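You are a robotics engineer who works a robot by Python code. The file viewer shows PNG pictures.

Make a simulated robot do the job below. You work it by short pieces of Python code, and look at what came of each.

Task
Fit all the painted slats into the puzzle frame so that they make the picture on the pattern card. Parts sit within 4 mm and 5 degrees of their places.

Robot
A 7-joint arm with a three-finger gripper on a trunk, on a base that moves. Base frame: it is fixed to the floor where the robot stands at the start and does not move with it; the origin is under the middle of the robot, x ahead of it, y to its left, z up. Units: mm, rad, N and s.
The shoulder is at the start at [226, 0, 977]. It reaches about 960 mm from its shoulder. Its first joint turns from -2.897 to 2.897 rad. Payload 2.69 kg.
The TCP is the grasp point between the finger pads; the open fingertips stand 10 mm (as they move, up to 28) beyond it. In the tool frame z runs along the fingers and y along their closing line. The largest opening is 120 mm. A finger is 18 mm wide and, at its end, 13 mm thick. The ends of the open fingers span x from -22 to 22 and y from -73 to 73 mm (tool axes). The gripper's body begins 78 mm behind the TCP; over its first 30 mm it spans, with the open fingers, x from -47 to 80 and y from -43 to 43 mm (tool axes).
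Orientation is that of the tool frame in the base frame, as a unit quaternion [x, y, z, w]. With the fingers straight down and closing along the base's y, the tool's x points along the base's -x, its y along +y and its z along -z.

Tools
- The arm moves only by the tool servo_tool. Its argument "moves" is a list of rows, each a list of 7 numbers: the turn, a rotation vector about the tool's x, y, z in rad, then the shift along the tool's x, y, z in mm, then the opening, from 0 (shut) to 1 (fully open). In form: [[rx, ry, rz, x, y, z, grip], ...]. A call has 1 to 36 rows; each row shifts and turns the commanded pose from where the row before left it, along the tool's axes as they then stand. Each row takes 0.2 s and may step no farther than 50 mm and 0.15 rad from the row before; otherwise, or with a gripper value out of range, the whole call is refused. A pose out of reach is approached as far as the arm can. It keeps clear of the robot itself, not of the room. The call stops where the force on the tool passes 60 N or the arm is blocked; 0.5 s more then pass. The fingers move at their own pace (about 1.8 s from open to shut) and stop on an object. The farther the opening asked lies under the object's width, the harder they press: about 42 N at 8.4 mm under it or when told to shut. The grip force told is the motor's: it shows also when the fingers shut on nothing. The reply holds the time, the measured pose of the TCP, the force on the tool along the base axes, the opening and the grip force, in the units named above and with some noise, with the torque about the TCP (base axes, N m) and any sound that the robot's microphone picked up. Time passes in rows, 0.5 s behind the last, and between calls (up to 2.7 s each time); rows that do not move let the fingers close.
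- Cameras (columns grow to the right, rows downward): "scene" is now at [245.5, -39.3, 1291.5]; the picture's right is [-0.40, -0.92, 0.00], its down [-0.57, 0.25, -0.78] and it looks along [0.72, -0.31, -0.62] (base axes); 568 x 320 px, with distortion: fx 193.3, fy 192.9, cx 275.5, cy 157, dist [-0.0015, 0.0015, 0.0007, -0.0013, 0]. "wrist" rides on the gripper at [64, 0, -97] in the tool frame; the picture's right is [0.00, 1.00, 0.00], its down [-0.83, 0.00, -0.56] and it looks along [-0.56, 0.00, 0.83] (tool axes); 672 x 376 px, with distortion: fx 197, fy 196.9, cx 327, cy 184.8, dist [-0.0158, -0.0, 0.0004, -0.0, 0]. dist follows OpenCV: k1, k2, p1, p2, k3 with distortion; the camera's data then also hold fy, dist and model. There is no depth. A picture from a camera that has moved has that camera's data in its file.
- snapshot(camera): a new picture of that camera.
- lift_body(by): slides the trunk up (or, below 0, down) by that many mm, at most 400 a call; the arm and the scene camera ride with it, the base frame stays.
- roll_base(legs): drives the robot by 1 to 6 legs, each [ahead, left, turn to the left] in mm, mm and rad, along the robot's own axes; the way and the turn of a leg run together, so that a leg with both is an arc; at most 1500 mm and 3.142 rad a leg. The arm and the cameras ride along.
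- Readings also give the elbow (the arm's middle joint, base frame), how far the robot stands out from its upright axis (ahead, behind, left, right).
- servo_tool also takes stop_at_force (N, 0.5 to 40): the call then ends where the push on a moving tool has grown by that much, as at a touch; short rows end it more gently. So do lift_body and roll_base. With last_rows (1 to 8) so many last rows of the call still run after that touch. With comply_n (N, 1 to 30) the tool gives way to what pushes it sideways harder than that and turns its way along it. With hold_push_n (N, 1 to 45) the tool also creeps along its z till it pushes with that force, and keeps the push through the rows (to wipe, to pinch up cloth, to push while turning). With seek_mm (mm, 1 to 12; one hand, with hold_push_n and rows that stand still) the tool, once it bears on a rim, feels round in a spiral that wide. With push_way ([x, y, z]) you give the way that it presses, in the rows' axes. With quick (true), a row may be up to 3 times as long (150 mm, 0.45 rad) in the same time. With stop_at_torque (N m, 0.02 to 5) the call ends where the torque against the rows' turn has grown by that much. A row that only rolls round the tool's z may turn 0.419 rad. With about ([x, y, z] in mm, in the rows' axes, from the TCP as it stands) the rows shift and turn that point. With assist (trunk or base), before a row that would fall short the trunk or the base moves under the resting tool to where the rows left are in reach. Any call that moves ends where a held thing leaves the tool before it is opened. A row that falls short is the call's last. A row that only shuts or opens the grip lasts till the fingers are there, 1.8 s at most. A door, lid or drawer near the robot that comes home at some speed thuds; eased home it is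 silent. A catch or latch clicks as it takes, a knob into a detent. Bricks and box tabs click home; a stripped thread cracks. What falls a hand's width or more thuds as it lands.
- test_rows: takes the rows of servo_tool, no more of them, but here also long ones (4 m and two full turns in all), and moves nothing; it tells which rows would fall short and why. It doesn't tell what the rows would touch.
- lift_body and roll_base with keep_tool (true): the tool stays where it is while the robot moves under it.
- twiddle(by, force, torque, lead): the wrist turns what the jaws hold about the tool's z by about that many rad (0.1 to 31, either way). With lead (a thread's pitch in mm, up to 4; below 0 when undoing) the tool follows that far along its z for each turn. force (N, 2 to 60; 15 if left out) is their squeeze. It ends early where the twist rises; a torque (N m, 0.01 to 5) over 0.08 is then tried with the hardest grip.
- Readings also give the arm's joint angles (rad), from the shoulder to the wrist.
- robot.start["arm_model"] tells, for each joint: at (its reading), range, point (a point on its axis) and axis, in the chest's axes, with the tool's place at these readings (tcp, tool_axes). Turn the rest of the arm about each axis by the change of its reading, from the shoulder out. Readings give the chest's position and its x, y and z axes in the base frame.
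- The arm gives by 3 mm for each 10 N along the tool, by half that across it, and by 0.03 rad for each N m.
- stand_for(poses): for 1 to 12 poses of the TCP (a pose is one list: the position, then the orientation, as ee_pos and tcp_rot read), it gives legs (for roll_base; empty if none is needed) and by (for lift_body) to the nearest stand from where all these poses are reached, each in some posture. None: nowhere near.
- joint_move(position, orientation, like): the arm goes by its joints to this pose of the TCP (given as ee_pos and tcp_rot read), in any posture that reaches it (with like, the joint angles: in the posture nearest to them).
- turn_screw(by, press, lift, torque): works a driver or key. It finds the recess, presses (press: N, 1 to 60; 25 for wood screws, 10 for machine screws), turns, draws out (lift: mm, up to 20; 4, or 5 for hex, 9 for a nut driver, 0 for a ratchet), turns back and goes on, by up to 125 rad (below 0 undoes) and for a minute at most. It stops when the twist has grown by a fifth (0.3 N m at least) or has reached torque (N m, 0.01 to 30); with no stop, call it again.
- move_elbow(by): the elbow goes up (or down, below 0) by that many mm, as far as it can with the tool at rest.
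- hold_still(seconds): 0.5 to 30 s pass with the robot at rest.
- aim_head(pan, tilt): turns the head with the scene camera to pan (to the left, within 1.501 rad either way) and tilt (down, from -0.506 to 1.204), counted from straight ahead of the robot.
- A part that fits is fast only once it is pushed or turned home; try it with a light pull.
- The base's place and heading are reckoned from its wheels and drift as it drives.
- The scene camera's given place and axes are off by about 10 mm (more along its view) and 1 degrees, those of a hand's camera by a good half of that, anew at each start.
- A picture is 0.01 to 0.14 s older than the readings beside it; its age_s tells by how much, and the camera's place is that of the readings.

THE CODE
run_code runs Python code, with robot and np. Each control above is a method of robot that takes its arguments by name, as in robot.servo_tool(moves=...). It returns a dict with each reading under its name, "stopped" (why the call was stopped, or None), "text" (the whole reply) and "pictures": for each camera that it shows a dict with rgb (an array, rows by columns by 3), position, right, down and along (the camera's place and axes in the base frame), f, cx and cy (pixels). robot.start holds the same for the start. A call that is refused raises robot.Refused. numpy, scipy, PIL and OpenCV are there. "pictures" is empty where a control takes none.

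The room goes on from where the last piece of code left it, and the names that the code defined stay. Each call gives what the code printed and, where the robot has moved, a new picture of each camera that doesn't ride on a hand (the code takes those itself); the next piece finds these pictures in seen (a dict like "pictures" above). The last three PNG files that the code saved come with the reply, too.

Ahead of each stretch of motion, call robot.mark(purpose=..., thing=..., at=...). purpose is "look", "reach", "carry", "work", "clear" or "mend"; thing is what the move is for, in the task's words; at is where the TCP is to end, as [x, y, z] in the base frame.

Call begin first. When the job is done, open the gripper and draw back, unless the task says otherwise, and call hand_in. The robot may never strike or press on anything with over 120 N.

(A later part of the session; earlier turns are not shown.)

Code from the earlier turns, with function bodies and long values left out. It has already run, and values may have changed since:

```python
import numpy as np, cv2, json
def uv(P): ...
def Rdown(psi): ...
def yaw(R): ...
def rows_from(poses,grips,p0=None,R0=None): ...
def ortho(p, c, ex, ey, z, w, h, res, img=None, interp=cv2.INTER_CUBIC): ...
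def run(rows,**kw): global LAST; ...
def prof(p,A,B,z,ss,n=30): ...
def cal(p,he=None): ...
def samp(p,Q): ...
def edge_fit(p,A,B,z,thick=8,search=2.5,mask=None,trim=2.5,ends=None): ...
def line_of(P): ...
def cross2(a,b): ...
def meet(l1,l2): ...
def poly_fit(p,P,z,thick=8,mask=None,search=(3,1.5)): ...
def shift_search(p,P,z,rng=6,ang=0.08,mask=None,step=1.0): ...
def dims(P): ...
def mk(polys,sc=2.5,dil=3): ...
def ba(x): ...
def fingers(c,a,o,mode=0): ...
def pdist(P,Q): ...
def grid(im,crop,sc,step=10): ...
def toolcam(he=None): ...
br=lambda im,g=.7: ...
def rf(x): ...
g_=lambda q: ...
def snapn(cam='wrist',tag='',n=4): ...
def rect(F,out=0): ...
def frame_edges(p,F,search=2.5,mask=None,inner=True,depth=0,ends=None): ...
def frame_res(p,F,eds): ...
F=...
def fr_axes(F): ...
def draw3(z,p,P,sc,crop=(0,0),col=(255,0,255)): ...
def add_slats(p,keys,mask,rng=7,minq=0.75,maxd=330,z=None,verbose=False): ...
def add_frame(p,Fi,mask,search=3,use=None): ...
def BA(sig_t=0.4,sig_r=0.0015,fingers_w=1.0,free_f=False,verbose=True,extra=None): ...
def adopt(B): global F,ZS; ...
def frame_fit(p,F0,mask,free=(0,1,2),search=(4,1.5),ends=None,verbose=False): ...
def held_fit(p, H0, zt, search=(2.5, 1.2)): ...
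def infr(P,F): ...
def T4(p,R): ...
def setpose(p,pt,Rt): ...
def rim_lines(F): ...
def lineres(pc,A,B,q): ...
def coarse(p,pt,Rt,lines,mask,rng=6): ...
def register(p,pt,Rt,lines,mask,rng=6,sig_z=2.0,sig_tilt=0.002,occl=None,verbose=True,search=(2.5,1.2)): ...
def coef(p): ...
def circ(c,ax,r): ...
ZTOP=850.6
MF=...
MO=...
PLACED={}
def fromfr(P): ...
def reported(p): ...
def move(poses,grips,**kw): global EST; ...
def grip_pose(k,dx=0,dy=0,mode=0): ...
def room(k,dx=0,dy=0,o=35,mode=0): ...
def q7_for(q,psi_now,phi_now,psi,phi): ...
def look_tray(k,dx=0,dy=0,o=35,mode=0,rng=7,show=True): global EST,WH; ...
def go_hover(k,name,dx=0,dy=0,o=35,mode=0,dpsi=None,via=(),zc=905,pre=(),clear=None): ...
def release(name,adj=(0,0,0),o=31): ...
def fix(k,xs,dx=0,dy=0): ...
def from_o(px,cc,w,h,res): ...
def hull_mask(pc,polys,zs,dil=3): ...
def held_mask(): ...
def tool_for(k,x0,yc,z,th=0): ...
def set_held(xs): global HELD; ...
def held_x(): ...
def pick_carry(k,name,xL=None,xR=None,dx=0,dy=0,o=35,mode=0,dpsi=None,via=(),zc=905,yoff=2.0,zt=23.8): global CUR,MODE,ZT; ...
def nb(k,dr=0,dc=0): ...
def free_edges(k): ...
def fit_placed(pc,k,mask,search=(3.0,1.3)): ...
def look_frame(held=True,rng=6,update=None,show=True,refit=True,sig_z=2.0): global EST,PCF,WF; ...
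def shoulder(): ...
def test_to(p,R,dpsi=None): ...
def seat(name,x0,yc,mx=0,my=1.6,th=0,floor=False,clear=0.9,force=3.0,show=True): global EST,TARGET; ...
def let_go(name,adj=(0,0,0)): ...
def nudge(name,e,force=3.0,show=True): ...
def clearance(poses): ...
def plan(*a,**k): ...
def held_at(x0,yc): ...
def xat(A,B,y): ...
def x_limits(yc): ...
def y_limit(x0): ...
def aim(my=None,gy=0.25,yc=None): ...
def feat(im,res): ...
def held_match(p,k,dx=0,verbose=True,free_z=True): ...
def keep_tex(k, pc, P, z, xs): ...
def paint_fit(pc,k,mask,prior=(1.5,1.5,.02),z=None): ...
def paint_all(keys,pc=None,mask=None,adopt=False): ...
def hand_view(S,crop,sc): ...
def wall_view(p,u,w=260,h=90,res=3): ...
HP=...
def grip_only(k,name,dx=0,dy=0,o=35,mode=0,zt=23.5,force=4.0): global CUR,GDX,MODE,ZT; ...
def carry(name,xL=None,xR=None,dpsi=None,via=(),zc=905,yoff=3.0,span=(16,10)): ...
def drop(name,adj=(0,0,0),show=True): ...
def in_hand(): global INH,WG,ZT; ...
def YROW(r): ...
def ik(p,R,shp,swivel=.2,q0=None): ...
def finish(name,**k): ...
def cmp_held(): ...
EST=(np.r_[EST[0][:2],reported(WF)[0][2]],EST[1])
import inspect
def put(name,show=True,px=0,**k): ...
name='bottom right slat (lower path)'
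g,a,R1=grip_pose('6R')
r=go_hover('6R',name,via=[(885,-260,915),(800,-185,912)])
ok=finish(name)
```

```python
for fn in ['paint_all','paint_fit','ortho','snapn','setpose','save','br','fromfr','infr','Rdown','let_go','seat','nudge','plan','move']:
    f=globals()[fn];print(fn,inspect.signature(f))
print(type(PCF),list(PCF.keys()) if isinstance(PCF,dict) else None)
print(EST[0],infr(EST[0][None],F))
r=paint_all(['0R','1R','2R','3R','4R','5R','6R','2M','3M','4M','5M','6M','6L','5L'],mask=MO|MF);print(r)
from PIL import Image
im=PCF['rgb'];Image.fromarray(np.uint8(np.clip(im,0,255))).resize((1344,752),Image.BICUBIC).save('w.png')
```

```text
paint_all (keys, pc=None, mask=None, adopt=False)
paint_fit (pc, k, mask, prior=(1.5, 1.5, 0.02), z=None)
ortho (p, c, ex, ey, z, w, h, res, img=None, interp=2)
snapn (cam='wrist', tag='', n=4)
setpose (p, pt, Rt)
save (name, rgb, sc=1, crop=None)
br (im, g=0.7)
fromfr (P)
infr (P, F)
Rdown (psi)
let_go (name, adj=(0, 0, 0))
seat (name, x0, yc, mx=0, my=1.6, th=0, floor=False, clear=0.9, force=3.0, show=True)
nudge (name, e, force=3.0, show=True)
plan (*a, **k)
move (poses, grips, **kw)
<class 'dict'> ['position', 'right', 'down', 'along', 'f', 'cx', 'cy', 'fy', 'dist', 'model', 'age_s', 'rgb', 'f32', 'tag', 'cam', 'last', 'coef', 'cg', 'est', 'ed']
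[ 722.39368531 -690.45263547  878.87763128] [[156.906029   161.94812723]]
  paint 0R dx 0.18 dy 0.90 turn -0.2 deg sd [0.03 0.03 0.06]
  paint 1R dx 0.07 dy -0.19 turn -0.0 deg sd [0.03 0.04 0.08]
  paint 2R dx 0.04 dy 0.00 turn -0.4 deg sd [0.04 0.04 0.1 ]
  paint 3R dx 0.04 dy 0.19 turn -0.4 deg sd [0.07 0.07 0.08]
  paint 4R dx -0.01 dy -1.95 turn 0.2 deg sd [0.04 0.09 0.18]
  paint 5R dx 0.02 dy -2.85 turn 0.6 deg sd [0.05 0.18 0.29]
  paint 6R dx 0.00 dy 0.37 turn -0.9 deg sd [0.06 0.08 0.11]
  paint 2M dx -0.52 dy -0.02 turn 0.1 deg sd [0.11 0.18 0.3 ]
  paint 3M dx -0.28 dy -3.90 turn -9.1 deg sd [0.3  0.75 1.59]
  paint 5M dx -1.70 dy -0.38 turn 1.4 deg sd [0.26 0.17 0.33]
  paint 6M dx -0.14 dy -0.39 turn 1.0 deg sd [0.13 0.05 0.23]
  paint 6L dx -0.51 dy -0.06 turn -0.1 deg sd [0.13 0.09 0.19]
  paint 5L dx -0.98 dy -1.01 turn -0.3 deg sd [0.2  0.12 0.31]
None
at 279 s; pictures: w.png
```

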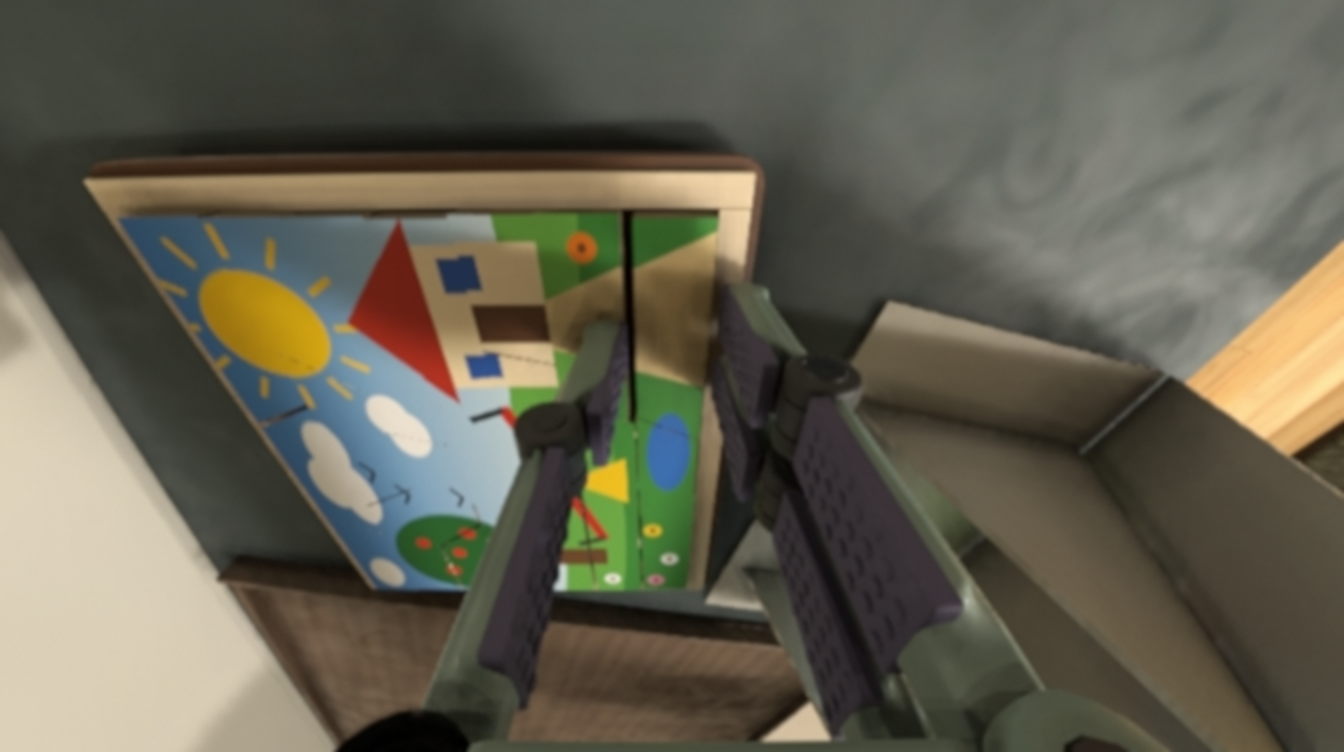

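```python
for k in ['0R','1R','2R','3R','4R','5R','6R','3M','4M','5M','6M']:
    o=paint_fit(PCF,k,MO|MF) if k[1]=='R' else None
    P=o[0] if o is not None else PLACED[k];r=int(k[0])
    print(k,P.round(1).tolist(),'dy %.1f'%(P[:,1].mean()-(0.4+25.13*r+12.15)),'gapR %.1f'%(F[4]-P[[1,2],0].mean()))
import cv2
def zoom(pc,x0,x1,y0,y1,res=8,z=None,fn='z.png',g=0.7):
    z=ZTOP if z is None else z
    c=fromfr(np.array([[(x0+x1)/2,(y0+y1)/2]]))[0]
    ex=fromfr(np.array([[1.,0]]))[0]-fromfr(np.array([[0.,0]]))[0];ey=fromfr(np.array([[0,1.]]))[0]-fromfr(np.array([[0.,0]]))[0]
    print(c,ex,ey)
    return c,ex,ey
zoom(PCF,100,210,60,185)
import dis
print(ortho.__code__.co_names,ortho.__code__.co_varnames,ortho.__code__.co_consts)
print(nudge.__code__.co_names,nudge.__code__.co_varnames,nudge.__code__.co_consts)
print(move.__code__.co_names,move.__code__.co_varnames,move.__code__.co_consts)
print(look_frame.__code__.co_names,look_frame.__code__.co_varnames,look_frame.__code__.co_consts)
```

```text
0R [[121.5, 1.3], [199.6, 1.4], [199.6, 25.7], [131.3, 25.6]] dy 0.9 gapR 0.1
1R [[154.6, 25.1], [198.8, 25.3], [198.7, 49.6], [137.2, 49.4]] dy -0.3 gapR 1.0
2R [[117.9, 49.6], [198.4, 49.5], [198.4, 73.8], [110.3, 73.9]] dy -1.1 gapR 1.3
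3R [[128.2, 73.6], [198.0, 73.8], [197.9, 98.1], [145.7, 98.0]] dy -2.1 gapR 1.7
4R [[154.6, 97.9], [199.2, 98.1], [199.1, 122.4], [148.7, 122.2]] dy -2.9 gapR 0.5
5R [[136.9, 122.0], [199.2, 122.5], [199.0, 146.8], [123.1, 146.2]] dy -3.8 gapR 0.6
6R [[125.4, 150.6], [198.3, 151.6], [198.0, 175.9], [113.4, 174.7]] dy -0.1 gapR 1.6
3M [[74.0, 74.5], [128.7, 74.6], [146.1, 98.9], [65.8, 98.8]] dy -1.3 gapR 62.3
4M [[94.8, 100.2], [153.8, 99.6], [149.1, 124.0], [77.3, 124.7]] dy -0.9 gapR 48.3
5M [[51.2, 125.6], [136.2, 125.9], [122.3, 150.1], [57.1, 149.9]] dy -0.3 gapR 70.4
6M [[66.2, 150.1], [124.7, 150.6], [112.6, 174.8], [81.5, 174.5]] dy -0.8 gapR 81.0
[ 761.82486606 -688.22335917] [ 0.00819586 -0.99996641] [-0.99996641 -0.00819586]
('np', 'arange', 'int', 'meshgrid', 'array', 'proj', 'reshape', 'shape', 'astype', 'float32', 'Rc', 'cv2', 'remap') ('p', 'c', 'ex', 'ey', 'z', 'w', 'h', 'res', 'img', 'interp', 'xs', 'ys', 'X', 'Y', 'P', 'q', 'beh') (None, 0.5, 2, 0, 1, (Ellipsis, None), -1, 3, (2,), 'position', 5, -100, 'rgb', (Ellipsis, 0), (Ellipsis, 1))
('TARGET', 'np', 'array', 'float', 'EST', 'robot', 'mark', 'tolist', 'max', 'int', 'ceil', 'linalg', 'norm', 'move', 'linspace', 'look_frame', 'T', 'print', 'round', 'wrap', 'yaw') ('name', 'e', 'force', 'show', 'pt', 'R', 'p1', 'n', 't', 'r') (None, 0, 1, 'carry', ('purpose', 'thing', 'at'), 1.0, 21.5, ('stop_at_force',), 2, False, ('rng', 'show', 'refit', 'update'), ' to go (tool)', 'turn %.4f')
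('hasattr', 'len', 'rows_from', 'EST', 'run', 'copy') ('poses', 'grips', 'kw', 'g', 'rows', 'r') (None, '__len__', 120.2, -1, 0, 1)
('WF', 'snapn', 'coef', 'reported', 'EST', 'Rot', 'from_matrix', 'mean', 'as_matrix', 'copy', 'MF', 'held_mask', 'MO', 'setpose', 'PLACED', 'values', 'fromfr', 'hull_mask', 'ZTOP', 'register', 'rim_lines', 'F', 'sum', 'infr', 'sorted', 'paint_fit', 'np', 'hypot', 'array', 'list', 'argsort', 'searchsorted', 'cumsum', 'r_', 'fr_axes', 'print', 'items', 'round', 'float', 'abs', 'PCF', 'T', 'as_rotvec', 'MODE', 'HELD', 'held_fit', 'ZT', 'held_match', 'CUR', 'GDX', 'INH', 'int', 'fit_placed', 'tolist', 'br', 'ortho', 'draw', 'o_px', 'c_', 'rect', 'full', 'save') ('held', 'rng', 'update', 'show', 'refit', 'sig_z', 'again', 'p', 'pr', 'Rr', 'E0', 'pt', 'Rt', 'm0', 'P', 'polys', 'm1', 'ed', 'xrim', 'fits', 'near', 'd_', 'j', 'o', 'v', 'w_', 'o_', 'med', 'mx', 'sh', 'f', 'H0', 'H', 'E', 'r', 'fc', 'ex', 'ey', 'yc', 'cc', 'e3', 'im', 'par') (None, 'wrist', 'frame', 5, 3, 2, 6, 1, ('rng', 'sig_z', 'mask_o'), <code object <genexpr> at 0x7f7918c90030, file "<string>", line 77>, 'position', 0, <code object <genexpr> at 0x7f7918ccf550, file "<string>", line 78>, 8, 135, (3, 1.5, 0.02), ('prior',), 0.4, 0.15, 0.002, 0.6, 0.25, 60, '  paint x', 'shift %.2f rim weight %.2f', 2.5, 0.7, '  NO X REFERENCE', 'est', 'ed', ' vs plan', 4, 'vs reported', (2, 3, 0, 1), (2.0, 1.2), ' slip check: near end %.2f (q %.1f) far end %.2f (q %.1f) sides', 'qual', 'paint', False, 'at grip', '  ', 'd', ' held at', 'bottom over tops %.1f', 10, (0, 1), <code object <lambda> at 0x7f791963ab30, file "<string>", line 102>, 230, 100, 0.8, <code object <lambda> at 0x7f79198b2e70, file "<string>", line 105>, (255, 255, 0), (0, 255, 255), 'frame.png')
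at 279 s; pictures: none, as the robot has not moved
```

```python
import io,contextlib
s=io.StringIO()
with contextlib.redirect_stdout(s): dis.dis(move)
print('\n'.join(l for l in s.getvalue().splitlines() if any(w in l for w in ['LOAD','STORE','CALL','BINARY']))[:4500])
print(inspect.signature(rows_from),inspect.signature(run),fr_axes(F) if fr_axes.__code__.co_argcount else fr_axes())
print(EST[1].round(4))
print(type(MO),MO.shape)
```

```text
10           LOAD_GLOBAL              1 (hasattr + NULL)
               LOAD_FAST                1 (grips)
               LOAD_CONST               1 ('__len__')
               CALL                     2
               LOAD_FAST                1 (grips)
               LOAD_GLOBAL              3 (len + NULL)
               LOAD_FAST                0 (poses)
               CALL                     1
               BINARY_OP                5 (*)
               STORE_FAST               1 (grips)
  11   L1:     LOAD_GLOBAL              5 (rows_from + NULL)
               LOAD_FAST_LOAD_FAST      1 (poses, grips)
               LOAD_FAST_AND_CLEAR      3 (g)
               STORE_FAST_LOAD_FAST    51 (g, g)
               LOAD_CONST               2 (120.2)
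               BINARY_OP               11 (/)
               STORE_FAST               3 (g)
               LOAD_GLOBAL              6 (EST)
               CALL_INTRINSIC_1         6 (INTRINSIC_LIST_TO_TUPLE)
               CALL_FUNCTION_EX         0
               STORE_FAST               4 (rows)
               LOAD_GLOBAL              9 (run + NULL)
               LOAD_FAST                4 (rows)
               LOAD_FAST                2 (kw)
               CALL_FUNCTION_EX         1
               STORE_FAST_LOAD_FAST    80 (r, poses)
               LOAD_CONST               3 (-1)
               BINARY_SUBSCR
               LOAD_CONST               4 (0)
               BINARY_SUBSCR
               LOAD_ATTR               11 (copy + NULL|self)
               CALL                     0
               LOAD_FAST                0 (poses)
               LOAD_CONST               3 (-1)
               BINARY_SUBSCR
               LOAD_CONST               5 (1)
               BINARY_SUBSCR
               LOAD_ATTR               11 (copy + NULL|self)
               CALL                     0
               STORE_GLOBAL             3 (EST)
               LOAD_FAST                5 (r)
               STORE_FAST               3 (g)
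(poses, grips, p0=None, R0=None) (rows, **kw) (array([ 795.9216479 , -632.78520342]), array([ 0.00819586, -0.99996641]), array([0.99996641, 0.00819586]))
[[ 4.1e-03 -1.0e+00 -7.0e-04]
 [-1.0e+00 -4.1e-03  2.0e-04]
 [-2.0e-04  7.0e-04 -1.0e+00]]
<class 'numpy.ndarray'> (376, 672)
at 279 s; pictures: none, as the robot has not moved
```

```python
from scipy.spatial.transform import Rotation as Rot
p0,R0=EST[0].copy(),EST[1].copy();ZC=p0[2]
xy=fromfr(np.array([[170.,105.5]]))[0];p1=np.r_[xy,ZC+4.0]
R1=R0@Rot.from_rotvec([-0.02,0,0]).as_matrix()
def Rm(t): return R0@Rot.from_rotvec([-0.02*t,0,0]).as_matrix()
up=np.array([0,0,1.])
pa=p0+up*5;pb=p0+(p1-p0)*0.0
poses=[(p0+up*5,R0)]
for t,h in [(.15,8),(.5,9),(.85,7),(1,4)]:
    q=p0+(p1-p0)*t;q[2]=ZC+h;poses.append((q,Rm(t)))
robot.mark(purpose='mend',thing='right-hand slats (roof, door, path) that the fingertip pushed up',at=p1.tolist())
r=move(poses,31.2)
look_frame(held=False,rng=4,update=[],show=False)
print(infr(EST[0][None],F),EST[0][2]-ZC,Rot.from_matrix(R0.T@EST[1]).as_rotvec())
paint_all(['2R','3R','4R','5R','6R','6M'],mask=MO|MF)
def pic(pc,fn='z.png',yc=110,h=150,res=5):
    c=fromfr(np.array([[100.,yc]]))[0];o,ex,ey=fr_axes(F)
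    return c,ex,ey
Image.fromarray(np.uint8(np.clip(PCF['rgb'],0,255))).resize((1344,752),Image.BICUBIC).save('w.png')
```

```text
t 279.9 stop None ee [779.7, -707.3, 882.9] F [0.6, -0.8, -0.7] open 31.2 grip 0.0 q [0.096, 1.833, 1.726, 1.047, 1.251, 1.576, 0.206] elbow uv [ 741. -196. 1107.] chest [258.2, -193.8, 1020.6]
 reg [-0.52  1.73 -0.14] [-0.0003  0.0002 -0.0006] o0:-0.0,-0.0 o1:0.2,0.2 i1:0.3,0.4 o2:-0.0,-0.0
  paint x {'4R': 0.2, '3R': 0.1, '2R': -0.1, '1R': 0.0, '4M': 0.4, '0R': 0.1} shift 0.08 rim weight 1.57
 vs plan [-0.4  -0.31  0.73] [ 0.002  -0.0005 -0.0012] vs reported [-1.3  3.2 -0.1]
[[169.60360615 105.20668254]] 3.2616227309313217 [-0.01795033 -0.00049689 -0.00123691]
  paint 2R dx -0.03 dy -0.56 turn -0.4 deg sd [0.06 0.1  0.2 ]
  paint 3R dx 0.03 dy -0.87 turn -0.9 deg sd [0.09 0.5  0.44]
  paint 4R dx 0.05 dy -2.42 turn 1.2 deg sd [0.08 0.14 0.29]
  paint 6R dx 0.20 dy -0.21 turn 0.0 deg sd [0.31 0.74 0.49]
at 280 s; pictures: scene, w.png
```

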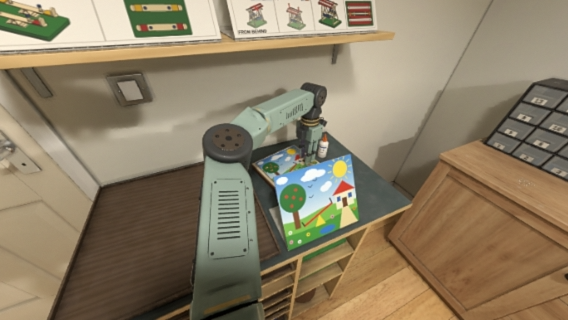

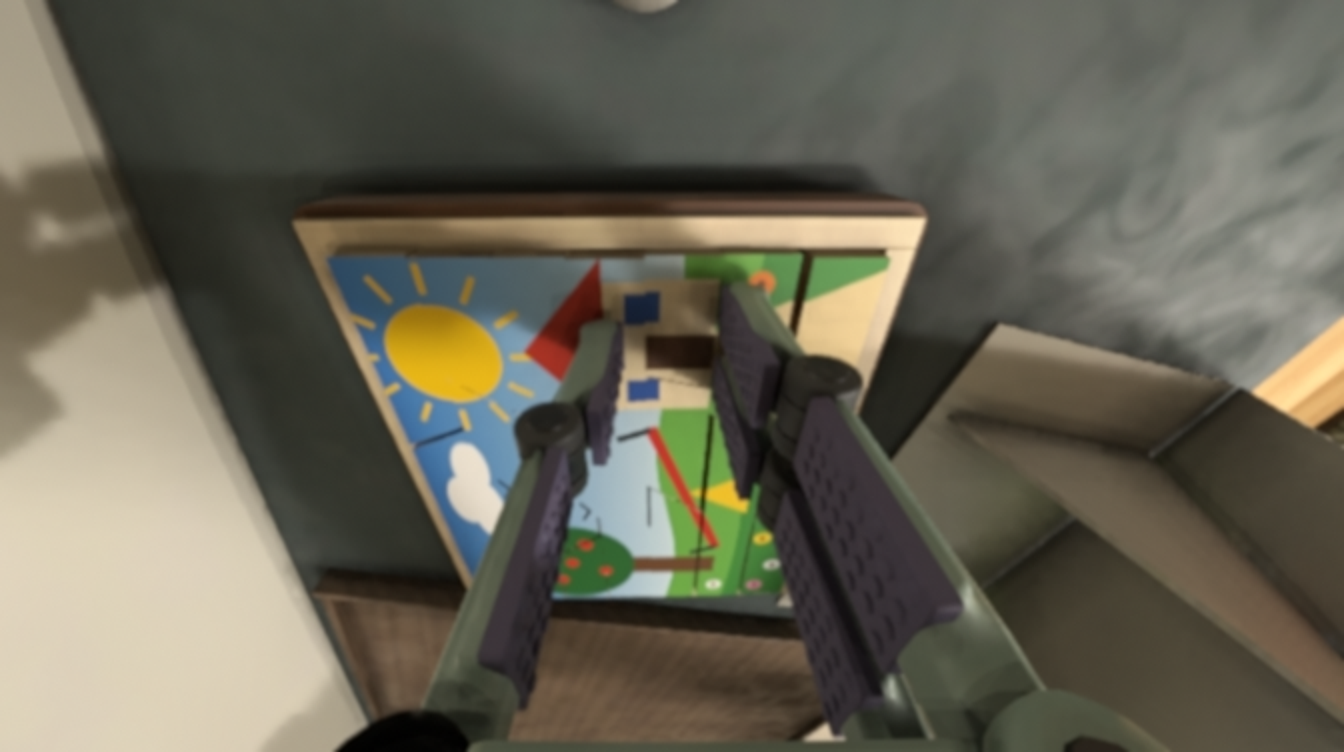

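```python
p0,R0=EST[0].copy(),EST[1].copy()
o,ex,eyu=fr_axes(F);EX=np.r_[ex,0];EY=-np.r_[eyu,0]
pc_=p0-up*3.2;pe=pc_+EX*1.0+EY*2.9
robot.mark(purpose='mend',thing='right-hand slats (roof, door, path) that the fingertip pushed up',at=pe.tolist())
r=move([(p0-up*1.8,R0),(p0-up*2.7,R0),(pc_,R0)],31.2,stop_at_force=6)
fz=r['force'][2] if 'force' in r else None
print([k for k in r.keys()])
```

```text
t 280.7 stop None ee [779.6, -706.7, 880.0] F [-0.6, 0.4, 1.9] open 31.2 grip 0.1 q [0.094, 1.829, 1.728, 1.054, 1.257, 1.569, 0.202] elbow uv [ 738. -197. 1103.] chest [258.2, -193.8, 1020.6]
['stopped', 'text', 'clock', 'ee_pos', 'tcp_rot', 'wrist_force', 'torque', 'opening', 'grasp_force', 'joint angles', 'elbow', "joints allow a turn about the tool's z of", 'trunk travel left (down, up)', 'robot x, y, heading', 'stands out', 'chest position', 'chest axes', 'head pan, tilt', 'pictures']
at 281 s; pictures: scene
```

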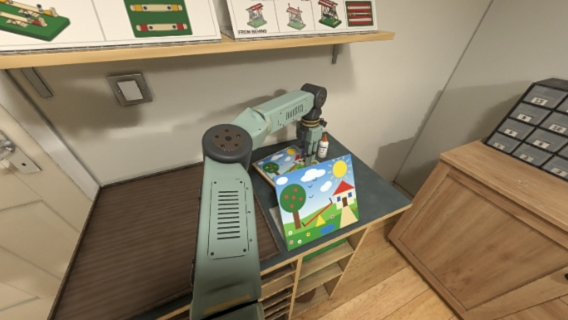

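```python
pe=pc_+EX*1.0+EY*2.9-up*0.3
r=move([(pc_+(pe-pc_)*t,R0) for t in (.35,.7,1)],31.2,stop_at_force=8)
look_frame(held=False,rng=3,update=[],show=False)
print(infr(EST[0][None],F),EST[0][2]-ZC)
def rep(keys,pc=None,mask=None):
    out={}
    for k in keys:
        o=paint_fit(PCF if pc is None else pc,k,(MO|MF) if mask is None else mask)
        if o is None: print(k,None);continue
        P=o[0];rr=int(k[0]);out[k]=o
        print(k,P.round(1).tolist(),'dy %.1f'%(P[:,1].mean()-(0.4+25.13*rr+12.15)),'sd',o[2].round(2))
    return out
rep(['1R','2R','3R','4R','5R','6R','3M','4M','5M'])
Image.fromarray(np.uint8(np.clip(PCF['rgb'],0,255))).resize((1344,752),Image.BICUBIC).save('w.png')
```

```text
t 281.8 stop None ee [775.9, -707.1, 880.6] F [1.9, 0.5, 3.1] open 31.2 grip 0.5 q [0.093, 1.831, 1.728, 1.065, 1.257, 1.567, 0.194] elbow uv [ 740. -194. 1107.] chest [258.2, -193.6, 1020.6]
 reg [0.85 0.06 0.23] [-0.     -0.0002  0.0015] o0:0.0,0.0 o1:-0.0,0.0 o2:0.1,-0.1
  paint x {'4R': 0.1, '3R': 0.6, '2R': 0.0, '1R': 0.0, '4M': -0.0, '0R': 0.1} shift 0.15 rim weight 1.00
 vs plan [-0.21 -0.83 -0.85] [ 0.0002  0.0001 -0.0015] vs reported [ 0.3  2.4 -0.4]
[[170.39788821 107.25610323]] 0.5989185642154098
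1R [[154.7, 24.2], [198.8, 24.4], [198.7, 48.7], [137.2, 48.4]] dy -1.3 sd [0.03 0.04 0.08]
2R [[117.9, 48.5], [198.4, 48.6], [198.3, 72.9], [110.2, 72.8]] dy -2.1 sd [0.06 0.09 0.18]
3R [[128.9, 74.4], [198.7, 75.2], [198.5, 99.5], [146.2, 98.9]] dy -0.9 sd [0.1  0.5  0.43]
4R [[154.7, 99.5], [199.2, 99.0], [199.6, 123.3], [149.2, 123.9]] dy -1.7 sd [0.07 0.12 0.27]
5R None
6R [[125.1, 149.8], [198.0, 149.7], [198.0, 174.0], [113.5, 174.1]] dy -1.4 sd [0.36 0.89 0.52]
3M [[78.7, 71.7], [131.7, 85.2], [142.5, 113.1], [64.7, 93.2]] dy 2.9 sd [2.87 1.04 0.12]
4M [[95.3, 98.4], [154.3, 99.3], [149.0, 123.6], [77.2, 122.4]] dy -2.1 sd [0.1  0.04 0.08]
5M [[49.1, 125.6], [134.0, 122.0], [121.3, 146.8], [56.0, 149.6]] dy -2.2 sd [0.39 0.45 0.57]
at 282 s; pictures: scene, w.png
```

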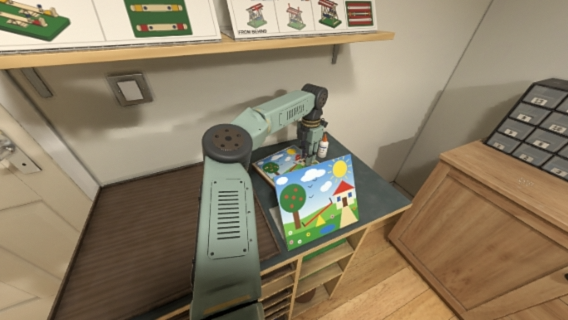

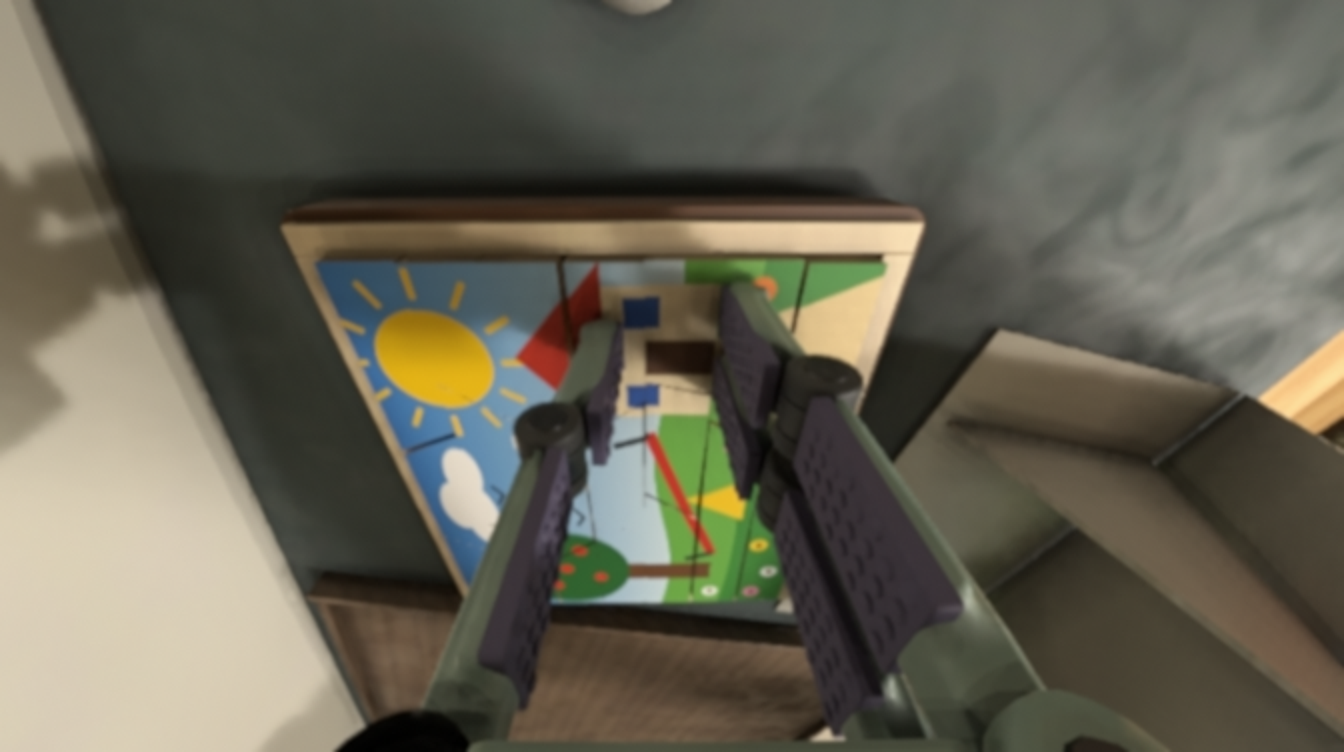

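```python
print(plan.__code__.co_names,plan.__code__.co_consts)
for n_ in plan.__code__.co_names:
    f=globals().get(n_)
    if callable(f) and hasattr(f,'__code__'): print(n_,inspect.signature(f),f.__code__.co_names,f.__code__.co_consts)
print(uv(np.r_[fromfr(np.array([[130.,88]]))[0],940]),uv(EST[0]))
```

```text
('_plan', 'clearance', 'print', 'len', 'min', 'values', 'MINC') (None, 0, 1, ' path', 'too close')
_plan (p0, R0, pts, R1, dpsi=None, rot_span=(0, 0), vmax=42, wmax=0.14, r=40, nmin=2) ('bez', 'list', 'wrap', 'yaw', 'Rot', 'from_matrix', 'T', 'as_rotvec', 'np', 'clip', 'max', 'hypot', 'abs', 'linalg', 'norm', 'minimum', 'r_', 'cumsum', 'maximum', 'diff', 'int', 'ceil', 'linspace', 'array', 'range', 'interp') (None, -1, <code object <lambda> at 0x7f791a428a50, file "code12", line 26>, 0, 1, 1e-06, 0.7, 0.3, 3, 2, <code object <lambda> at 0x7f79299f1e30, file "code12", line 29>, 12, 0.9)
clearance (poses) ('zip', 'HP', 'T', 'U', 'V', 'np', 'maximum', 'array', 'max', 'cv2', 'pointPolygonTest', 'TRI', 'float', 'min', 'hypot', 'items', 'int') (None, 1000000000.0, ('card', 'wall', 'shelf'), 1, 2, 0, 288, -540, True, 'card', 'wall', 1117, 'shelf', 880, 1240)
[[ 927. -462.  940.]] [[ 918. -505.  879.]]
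at 282 s; pictures: none, as the robot has not moved
```

```python
print(HP.min(0),HP.max(0))
Rf=Rdown(F[2]+np.pi);print(Rf.round(3),EST[1].round(3))
for xy_ in [(130,88),(130,105),(125,120)]:
  for z in (930,945,955):
    p=np.r_[fromfr(np.array([xy_],float))[0],z];print(xy_,z,uv(p),clearance([(p,Rf)]))
```

```text
[ -50.98811127  -50.97325166 -270.        ] [88.         50.99702773 34.        ]
[[ 0.008 -1.     0.   ]
 [-1.    -0.008  0.   ]
 [ 0.     0.    -1.   ]] [[ 0.007 -1.    -0.018]
 [-1.    -0.007  0.001]
 [-0.001  0.018 -1.   ]]
(130, 88) 930 [[ 927. -462.  930.]] {'card': 1000000000, 'wall': 1000000000, 'shelf': 1000000000}
(130, 88) 945 [[ 927. -462.  945.]] {'card': 1000000000, 'wall': 1000000000, 'shelf': 1000000000}
(130, 88) 955 [[ 927. -462.  955.]] {'card': 1000000000, 'wall': 1000000000, 'shelf': 1000000000}
(130, 105) 930 [[ 911. -466.  930.]] {'card': 1000000000, 'wall': 1000000000, 'shelf': 1000000000}
(130, 105) 945 [[ 911. -466.  945.]] {'card': 1000000000, 'wall': 1000000000, 'shelf': 1000000000}
(130, 105) 955 [[ 911. -466.  955.]] {'card': 1000000000, 'wall': 1000000000, 'shelf': 1000000000}
(125, 120) 930 [[ 895. -464.  930.]] {'card': 1000000000, 'wall': 1000000000, 'shelf': 1000000000}
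(125, 120) 945 [[ 895. -464.  945.]] {'card': 1000000000, 'wall': 1000000000, 'shelf': 1000000000}
(125, 120) 955 [[ 895. -464.  955.]] {'card': 1000000000, 'wall': 1000000000, 'shelf': 1000000000}
at 282 s; pictures: none, as the robot has not moved
```

```python
p0,R0=EST[0].copy(),EST[1].copy()
pf=np.r_[fromfr(np.array([[132.,95.]]))[0],940.]
rv=Rot.from_matrix(R0.T@Rf).as_rotvec()
poses=[];grips=[]
for h,t,g_ in [(6,0,31.2),(18,.08,31.2),(33,.3,45),(46,.6,62),(55,.85,80),(pf[2]-p0[2],1,100),(pf[2]-p0[2],1,120)]:
    q=p0+(pf-p0)*t;q[2]=p0[2]+h;poses.append((q,R0@Rot.from_rotvec(rv*t).as_matrix()));grips.append(g_)
print(clearance(poses))
assert min(clearance(poses).values())>=20
robot.mark(purpose='clear',thing='finished puzzle in the frame',at=pf.tolist())
r=move(poses,grips)
WO=snapn('wrist','final',6)
Image.fromarray(np.uint8(np.clip(WO['rgb'],0,255))).resize((1344,752),Image.BICUBIC).save('w.png')
```

```text
{'card': 102, 'wall': 142, 'shelf': 30}
t 283.8 stop None ee [789.0, -670.7, 939.3] F [0.0, 0.0, 0.6] open 119.4 grip 0.0 q [-0.007, 1.92, 1.667, 1.127, 1.211, 1.635, 0.213] elbow uv [ 737. -159. 1138.] chest [258.3, -193.8, 1020.6]
at 284 s; pictures: scene, w.png
```

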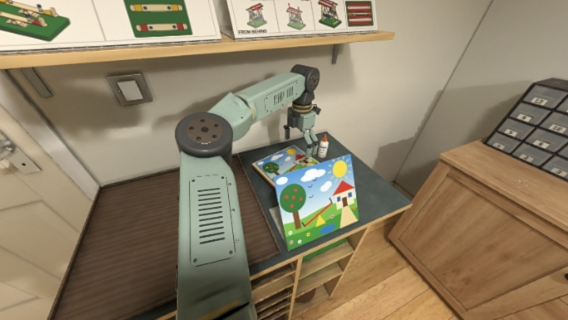

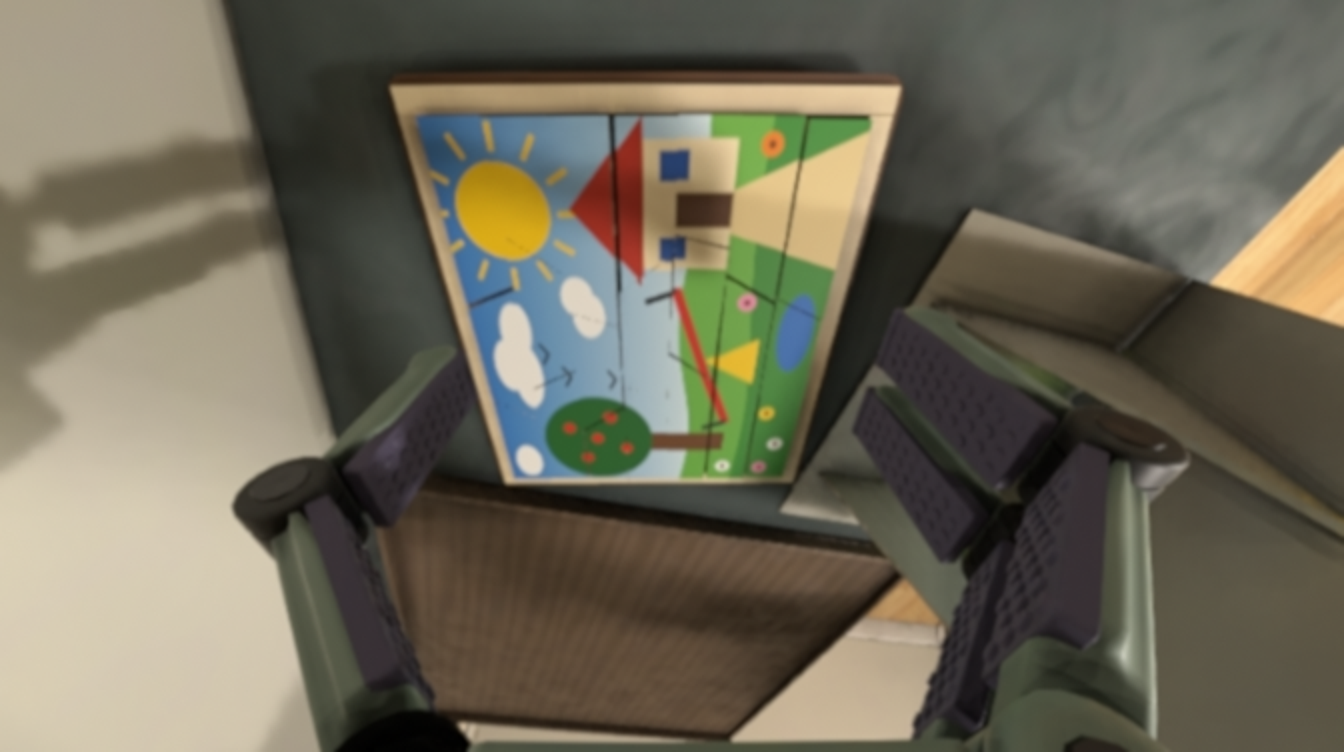

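```python
MO_,MF_=MO.copy(),MF.copy();print(MO.dtype,MO.mean(),MF.mean())
MO=np.zeros_like(MO_);MF=np.zeros_like(MF_)
for k,dy in [('3R',2.1),('4R',0.2),('5R',-0.5)]: PLACED[k][:,1]+=dy
look_frame(held=False,rng=4,update=[],show=False)
keys=[f'{r}{c}' for r in range(7) for c in 'LMR']
res={}
for k in keys:
    o=paint_fit(PCF,k,MO,prior=(2.5,2.5,0.03))
    P=o[0] if o is not None else PLACED[k];res[k]=P;rr=int(k[0])
    e=(P[1]-P[0])+(P[2]-P[3])
    print(k,'dy %.1f'%(P[:,1].mean()-(0.4+25.13*rr+12.15)),'turn %.1f'%np.degrees(np.arctan2(e[1],e[0])),'x',P[:,0].round(1),'vs stored',(P-PLACED[k]).mean(0).round(1),'sd',None if o is None else o[2].round(2))
o,ex,eyu=fr_axes(F)
c=fromfr(np.array([[F[4]/2,F[5]/2]]))[0]
try:
    im=ortho(PCF,c,ex,eyu,ZTOP,230,205,0.25)
    print(im.shape if hasattr(im,'shape') else type(im))
    Image.fromarray(np.uint8(np.clip(im,0,255))).save('final.png')
except Exception as e_:
    import traceback;traceback.print_exc()
```

```text
bool 0.13370298252279636 0.12689969604863222
 reg [-1.33  0.78  0.09] [-0.001  -0.     -0.0031] o0:-0.0,0.1 o1:0.0,-0.1 o2:0.0,0.1 o3:-0.3,-0.6
  paint x {'3R': -0.0, '4R': -0.0, '2R': -0.0, '5R': 0.2, '4M': 0.2, '1R': 0.1, '3M': -0.3, '1M': 0.1} shift 0.06 rim weight 1.13
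 vs plan [0.94 1.08 1.52] [-0.0027  0.0021  0.0031] vs reported [-1.6  2.6  0.1]
0L dy 0.7 turn 3.1 x [ 1.5 65.3 50.3  0.2] vs stored [0. 1.] sd [0.24 0.14 0.85]
0M dy 0.1 turn -0.1 x [ 63.9 119.7 129.6  49.9] vs stored [-0.4 -0. ] sd [0.25 0.08 0.27]
0R dy 0.3 turn -0.2 x [121.4 199.5 199.6 131.3] vs stored [-0.1  0.3] sd [0.03 0.03 0.07]
1L dy -0.6 turn -0.0 x [ 1.1 72.4 84.2  1.1] vs stored [ 0.  -0.4] sd [0.14 0.09 0.3 ]
1M dy -0.6 turn 0.3 x [ 72.1 153.9 135.3  84. ] vs stored [0.  0.5] sd [0.09 0.09 0.17]
1R dy -0.8 turn 0.1 x [154.7 198.8 198.8 137.3] vs stored [ 0.  -0.6] sd [0.04 0.04 0.09]
2L dy -0.8 turn -0.3 x [ 0.4 40.8 58.8  0.5] vs stored [-0.2 -0.4] sd [0.13 0.13 0.35]
2M dy -1.7 turn 0.4 x [ 41.4 117.8 109.8  59.3] vs stored [-0.7 -0.6] sd [0.12 0.21 0.3 ]
2R dy -1.6 turn -0.1 x [117.8 198.3 198.3 110.2] vs stored [-0.  -0.4] sd [0.04 0.05 0.11]
3L dy -0.7 turn -0.0 x [ 0.4 73.7 65.9  0.4] vs stored [-0.7  0.3] sd [0.21 0.13 0.39]
3M dy -2.0 turn 3.2 x [ 74.5 129.1 145.1  65. ] vs stored [-0.2 -0.7] sd [0.35 0.54 1.05]
3R dy 0.0 turn 0.0 x [128.6 198.4 198.4 146.1] vs stored [-0.   0.3] sd [0.1  0.08 0.1 ]
4L dy -2.2 turn 0.2 x [ 0.3 93.8 76.5  0.3] vs stored [-0.1 -0.8] sd [0.14 0.09 0.13]
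4M dy -1.7 turn 0.8 x [ 95.6 154.6 149.3  77.5] vs stored [ 0.1 -0.7] sd [0.12 0.06 0.13]
4R dy -0.8 turn 0.1 x [154.8 199.4 199.3 149. ] vs stored [-0.  -0.1] sd [0.06 0.12 0.25]
5L dy -1.3 turn 0.1 x [ 0.8 50.9 57.   0.7] vs stored [-0.9 -1.1] sd [0.17 0.13 0.32]
5M dy -1.4 turn -0.4 x [ 50.3 135.3 121.7  56.4] vs stored [-0.7 -1. ] sd [0.1  0.07 0.14]
5R dy -1.4 turn 0.0 x [136.9 199.2 199.2 123.4] vs stored [0.1 0.1] sd [0.05 0.13 0.2 ]
6L dy -1.0 turn -0.0 x [ 1.2 66.4 82.   1.2] vs stored [-0.8 -0.3] sd [0.12 0.12 0.24]
6M dy -1.5 turn -1.8 x [ 65.1 123.5 112.4  81.3] vs stored [-0.7 -0.7] sd [0.22 0.09 0.47]
6R dy -1.2 turn 0.1 x [125.1 198.  198.  113.4] vs stored [-0.1 -0.6] sd [0.09 0.13 0.18]
Traceback (most recent call last):
  File "code124", line 15, in <module>
    im=ortho(PCF,c,ex,eyu,ZTOP,230,205,0.25)
  File "code9", line 6, in ortho
    P=np.array([c[0],c[1],z])+X[...,None]*ex+Y[...,None]*ey
      ~~~~~~~~~~~~~~~~~~~~~~~^~~~~~~~~~~~~~~
ValueError: operands could not be broadcast together with shapes (3,) (51,57,2)
at 284 s; pictures: none, as the robot has not moved
```

```python
im=ortho(PCF,c,np.r_[ex,0],np.r_[eyu,0],ZTOP,230,205,4)
im=np.uint8(np.clip(im,0,255));print(im.shape)
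Image.fromarray(im).save('final.png')
S=snapn('scene','final',6)
Image.fromarray(np.uint8(np.clip(S['rgb'],0,255))).crop((225,115,385,265)).resize((960,900),Image.BICUBIC).save('card.png')
```

```text
(820, 920, 3)
at 284 s; pictures: final.png, card.png
```

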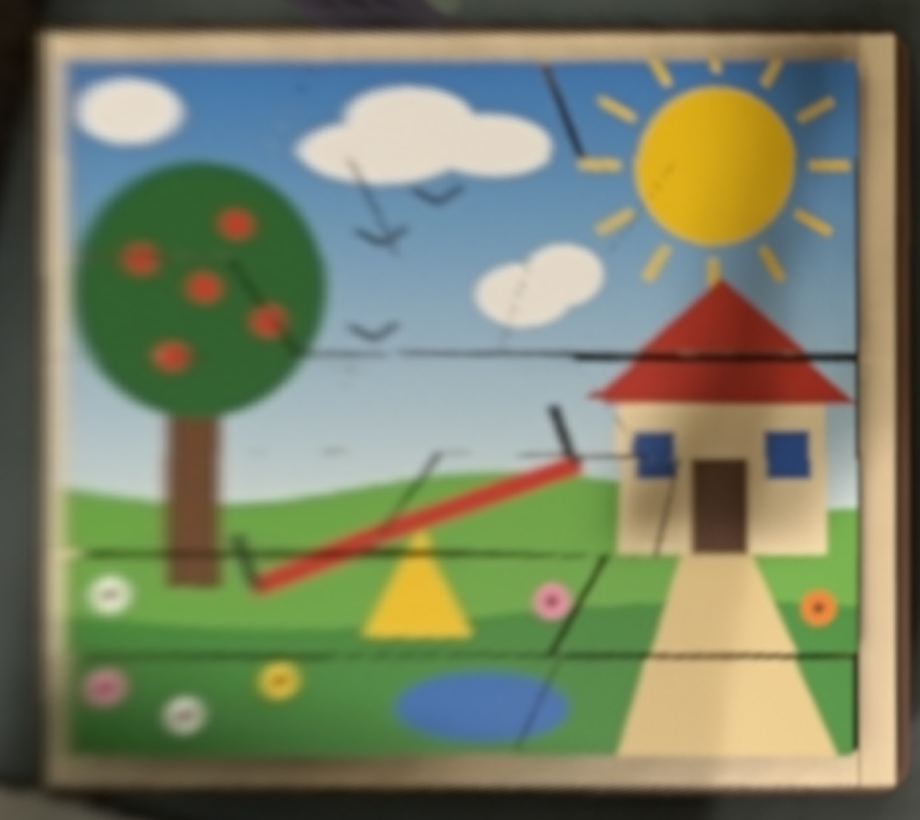

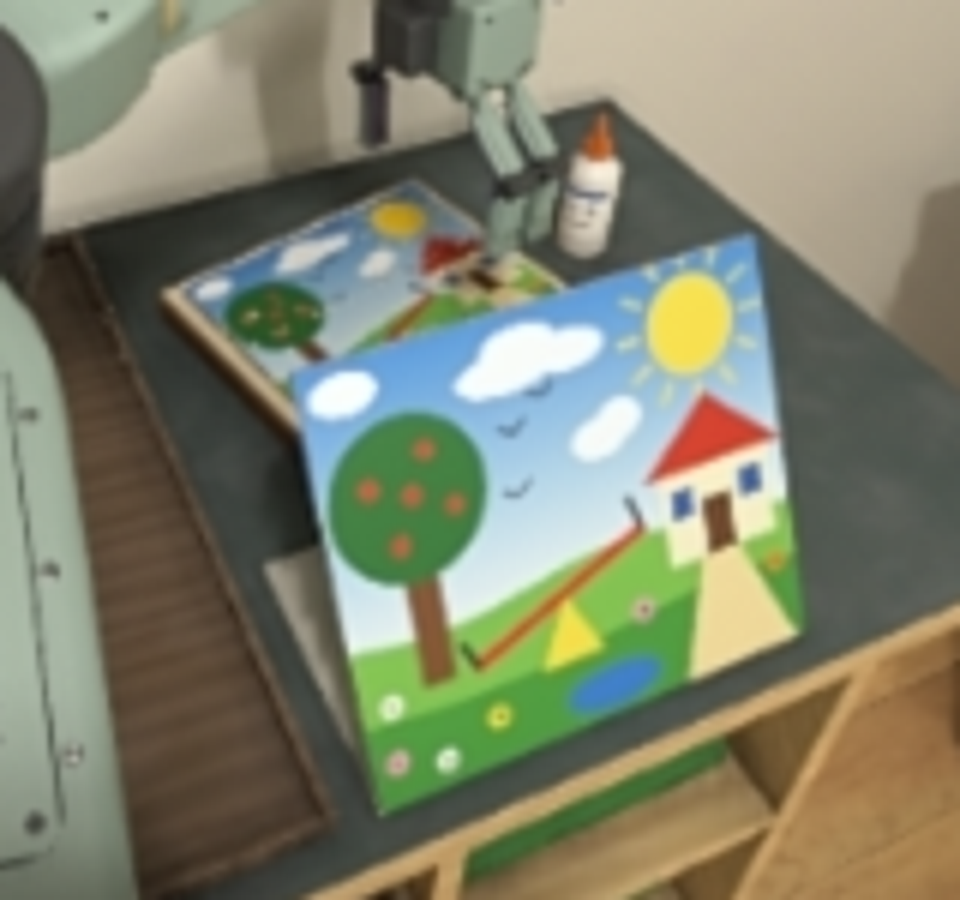

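Request:
hand_in()

```text
Handed in.
```

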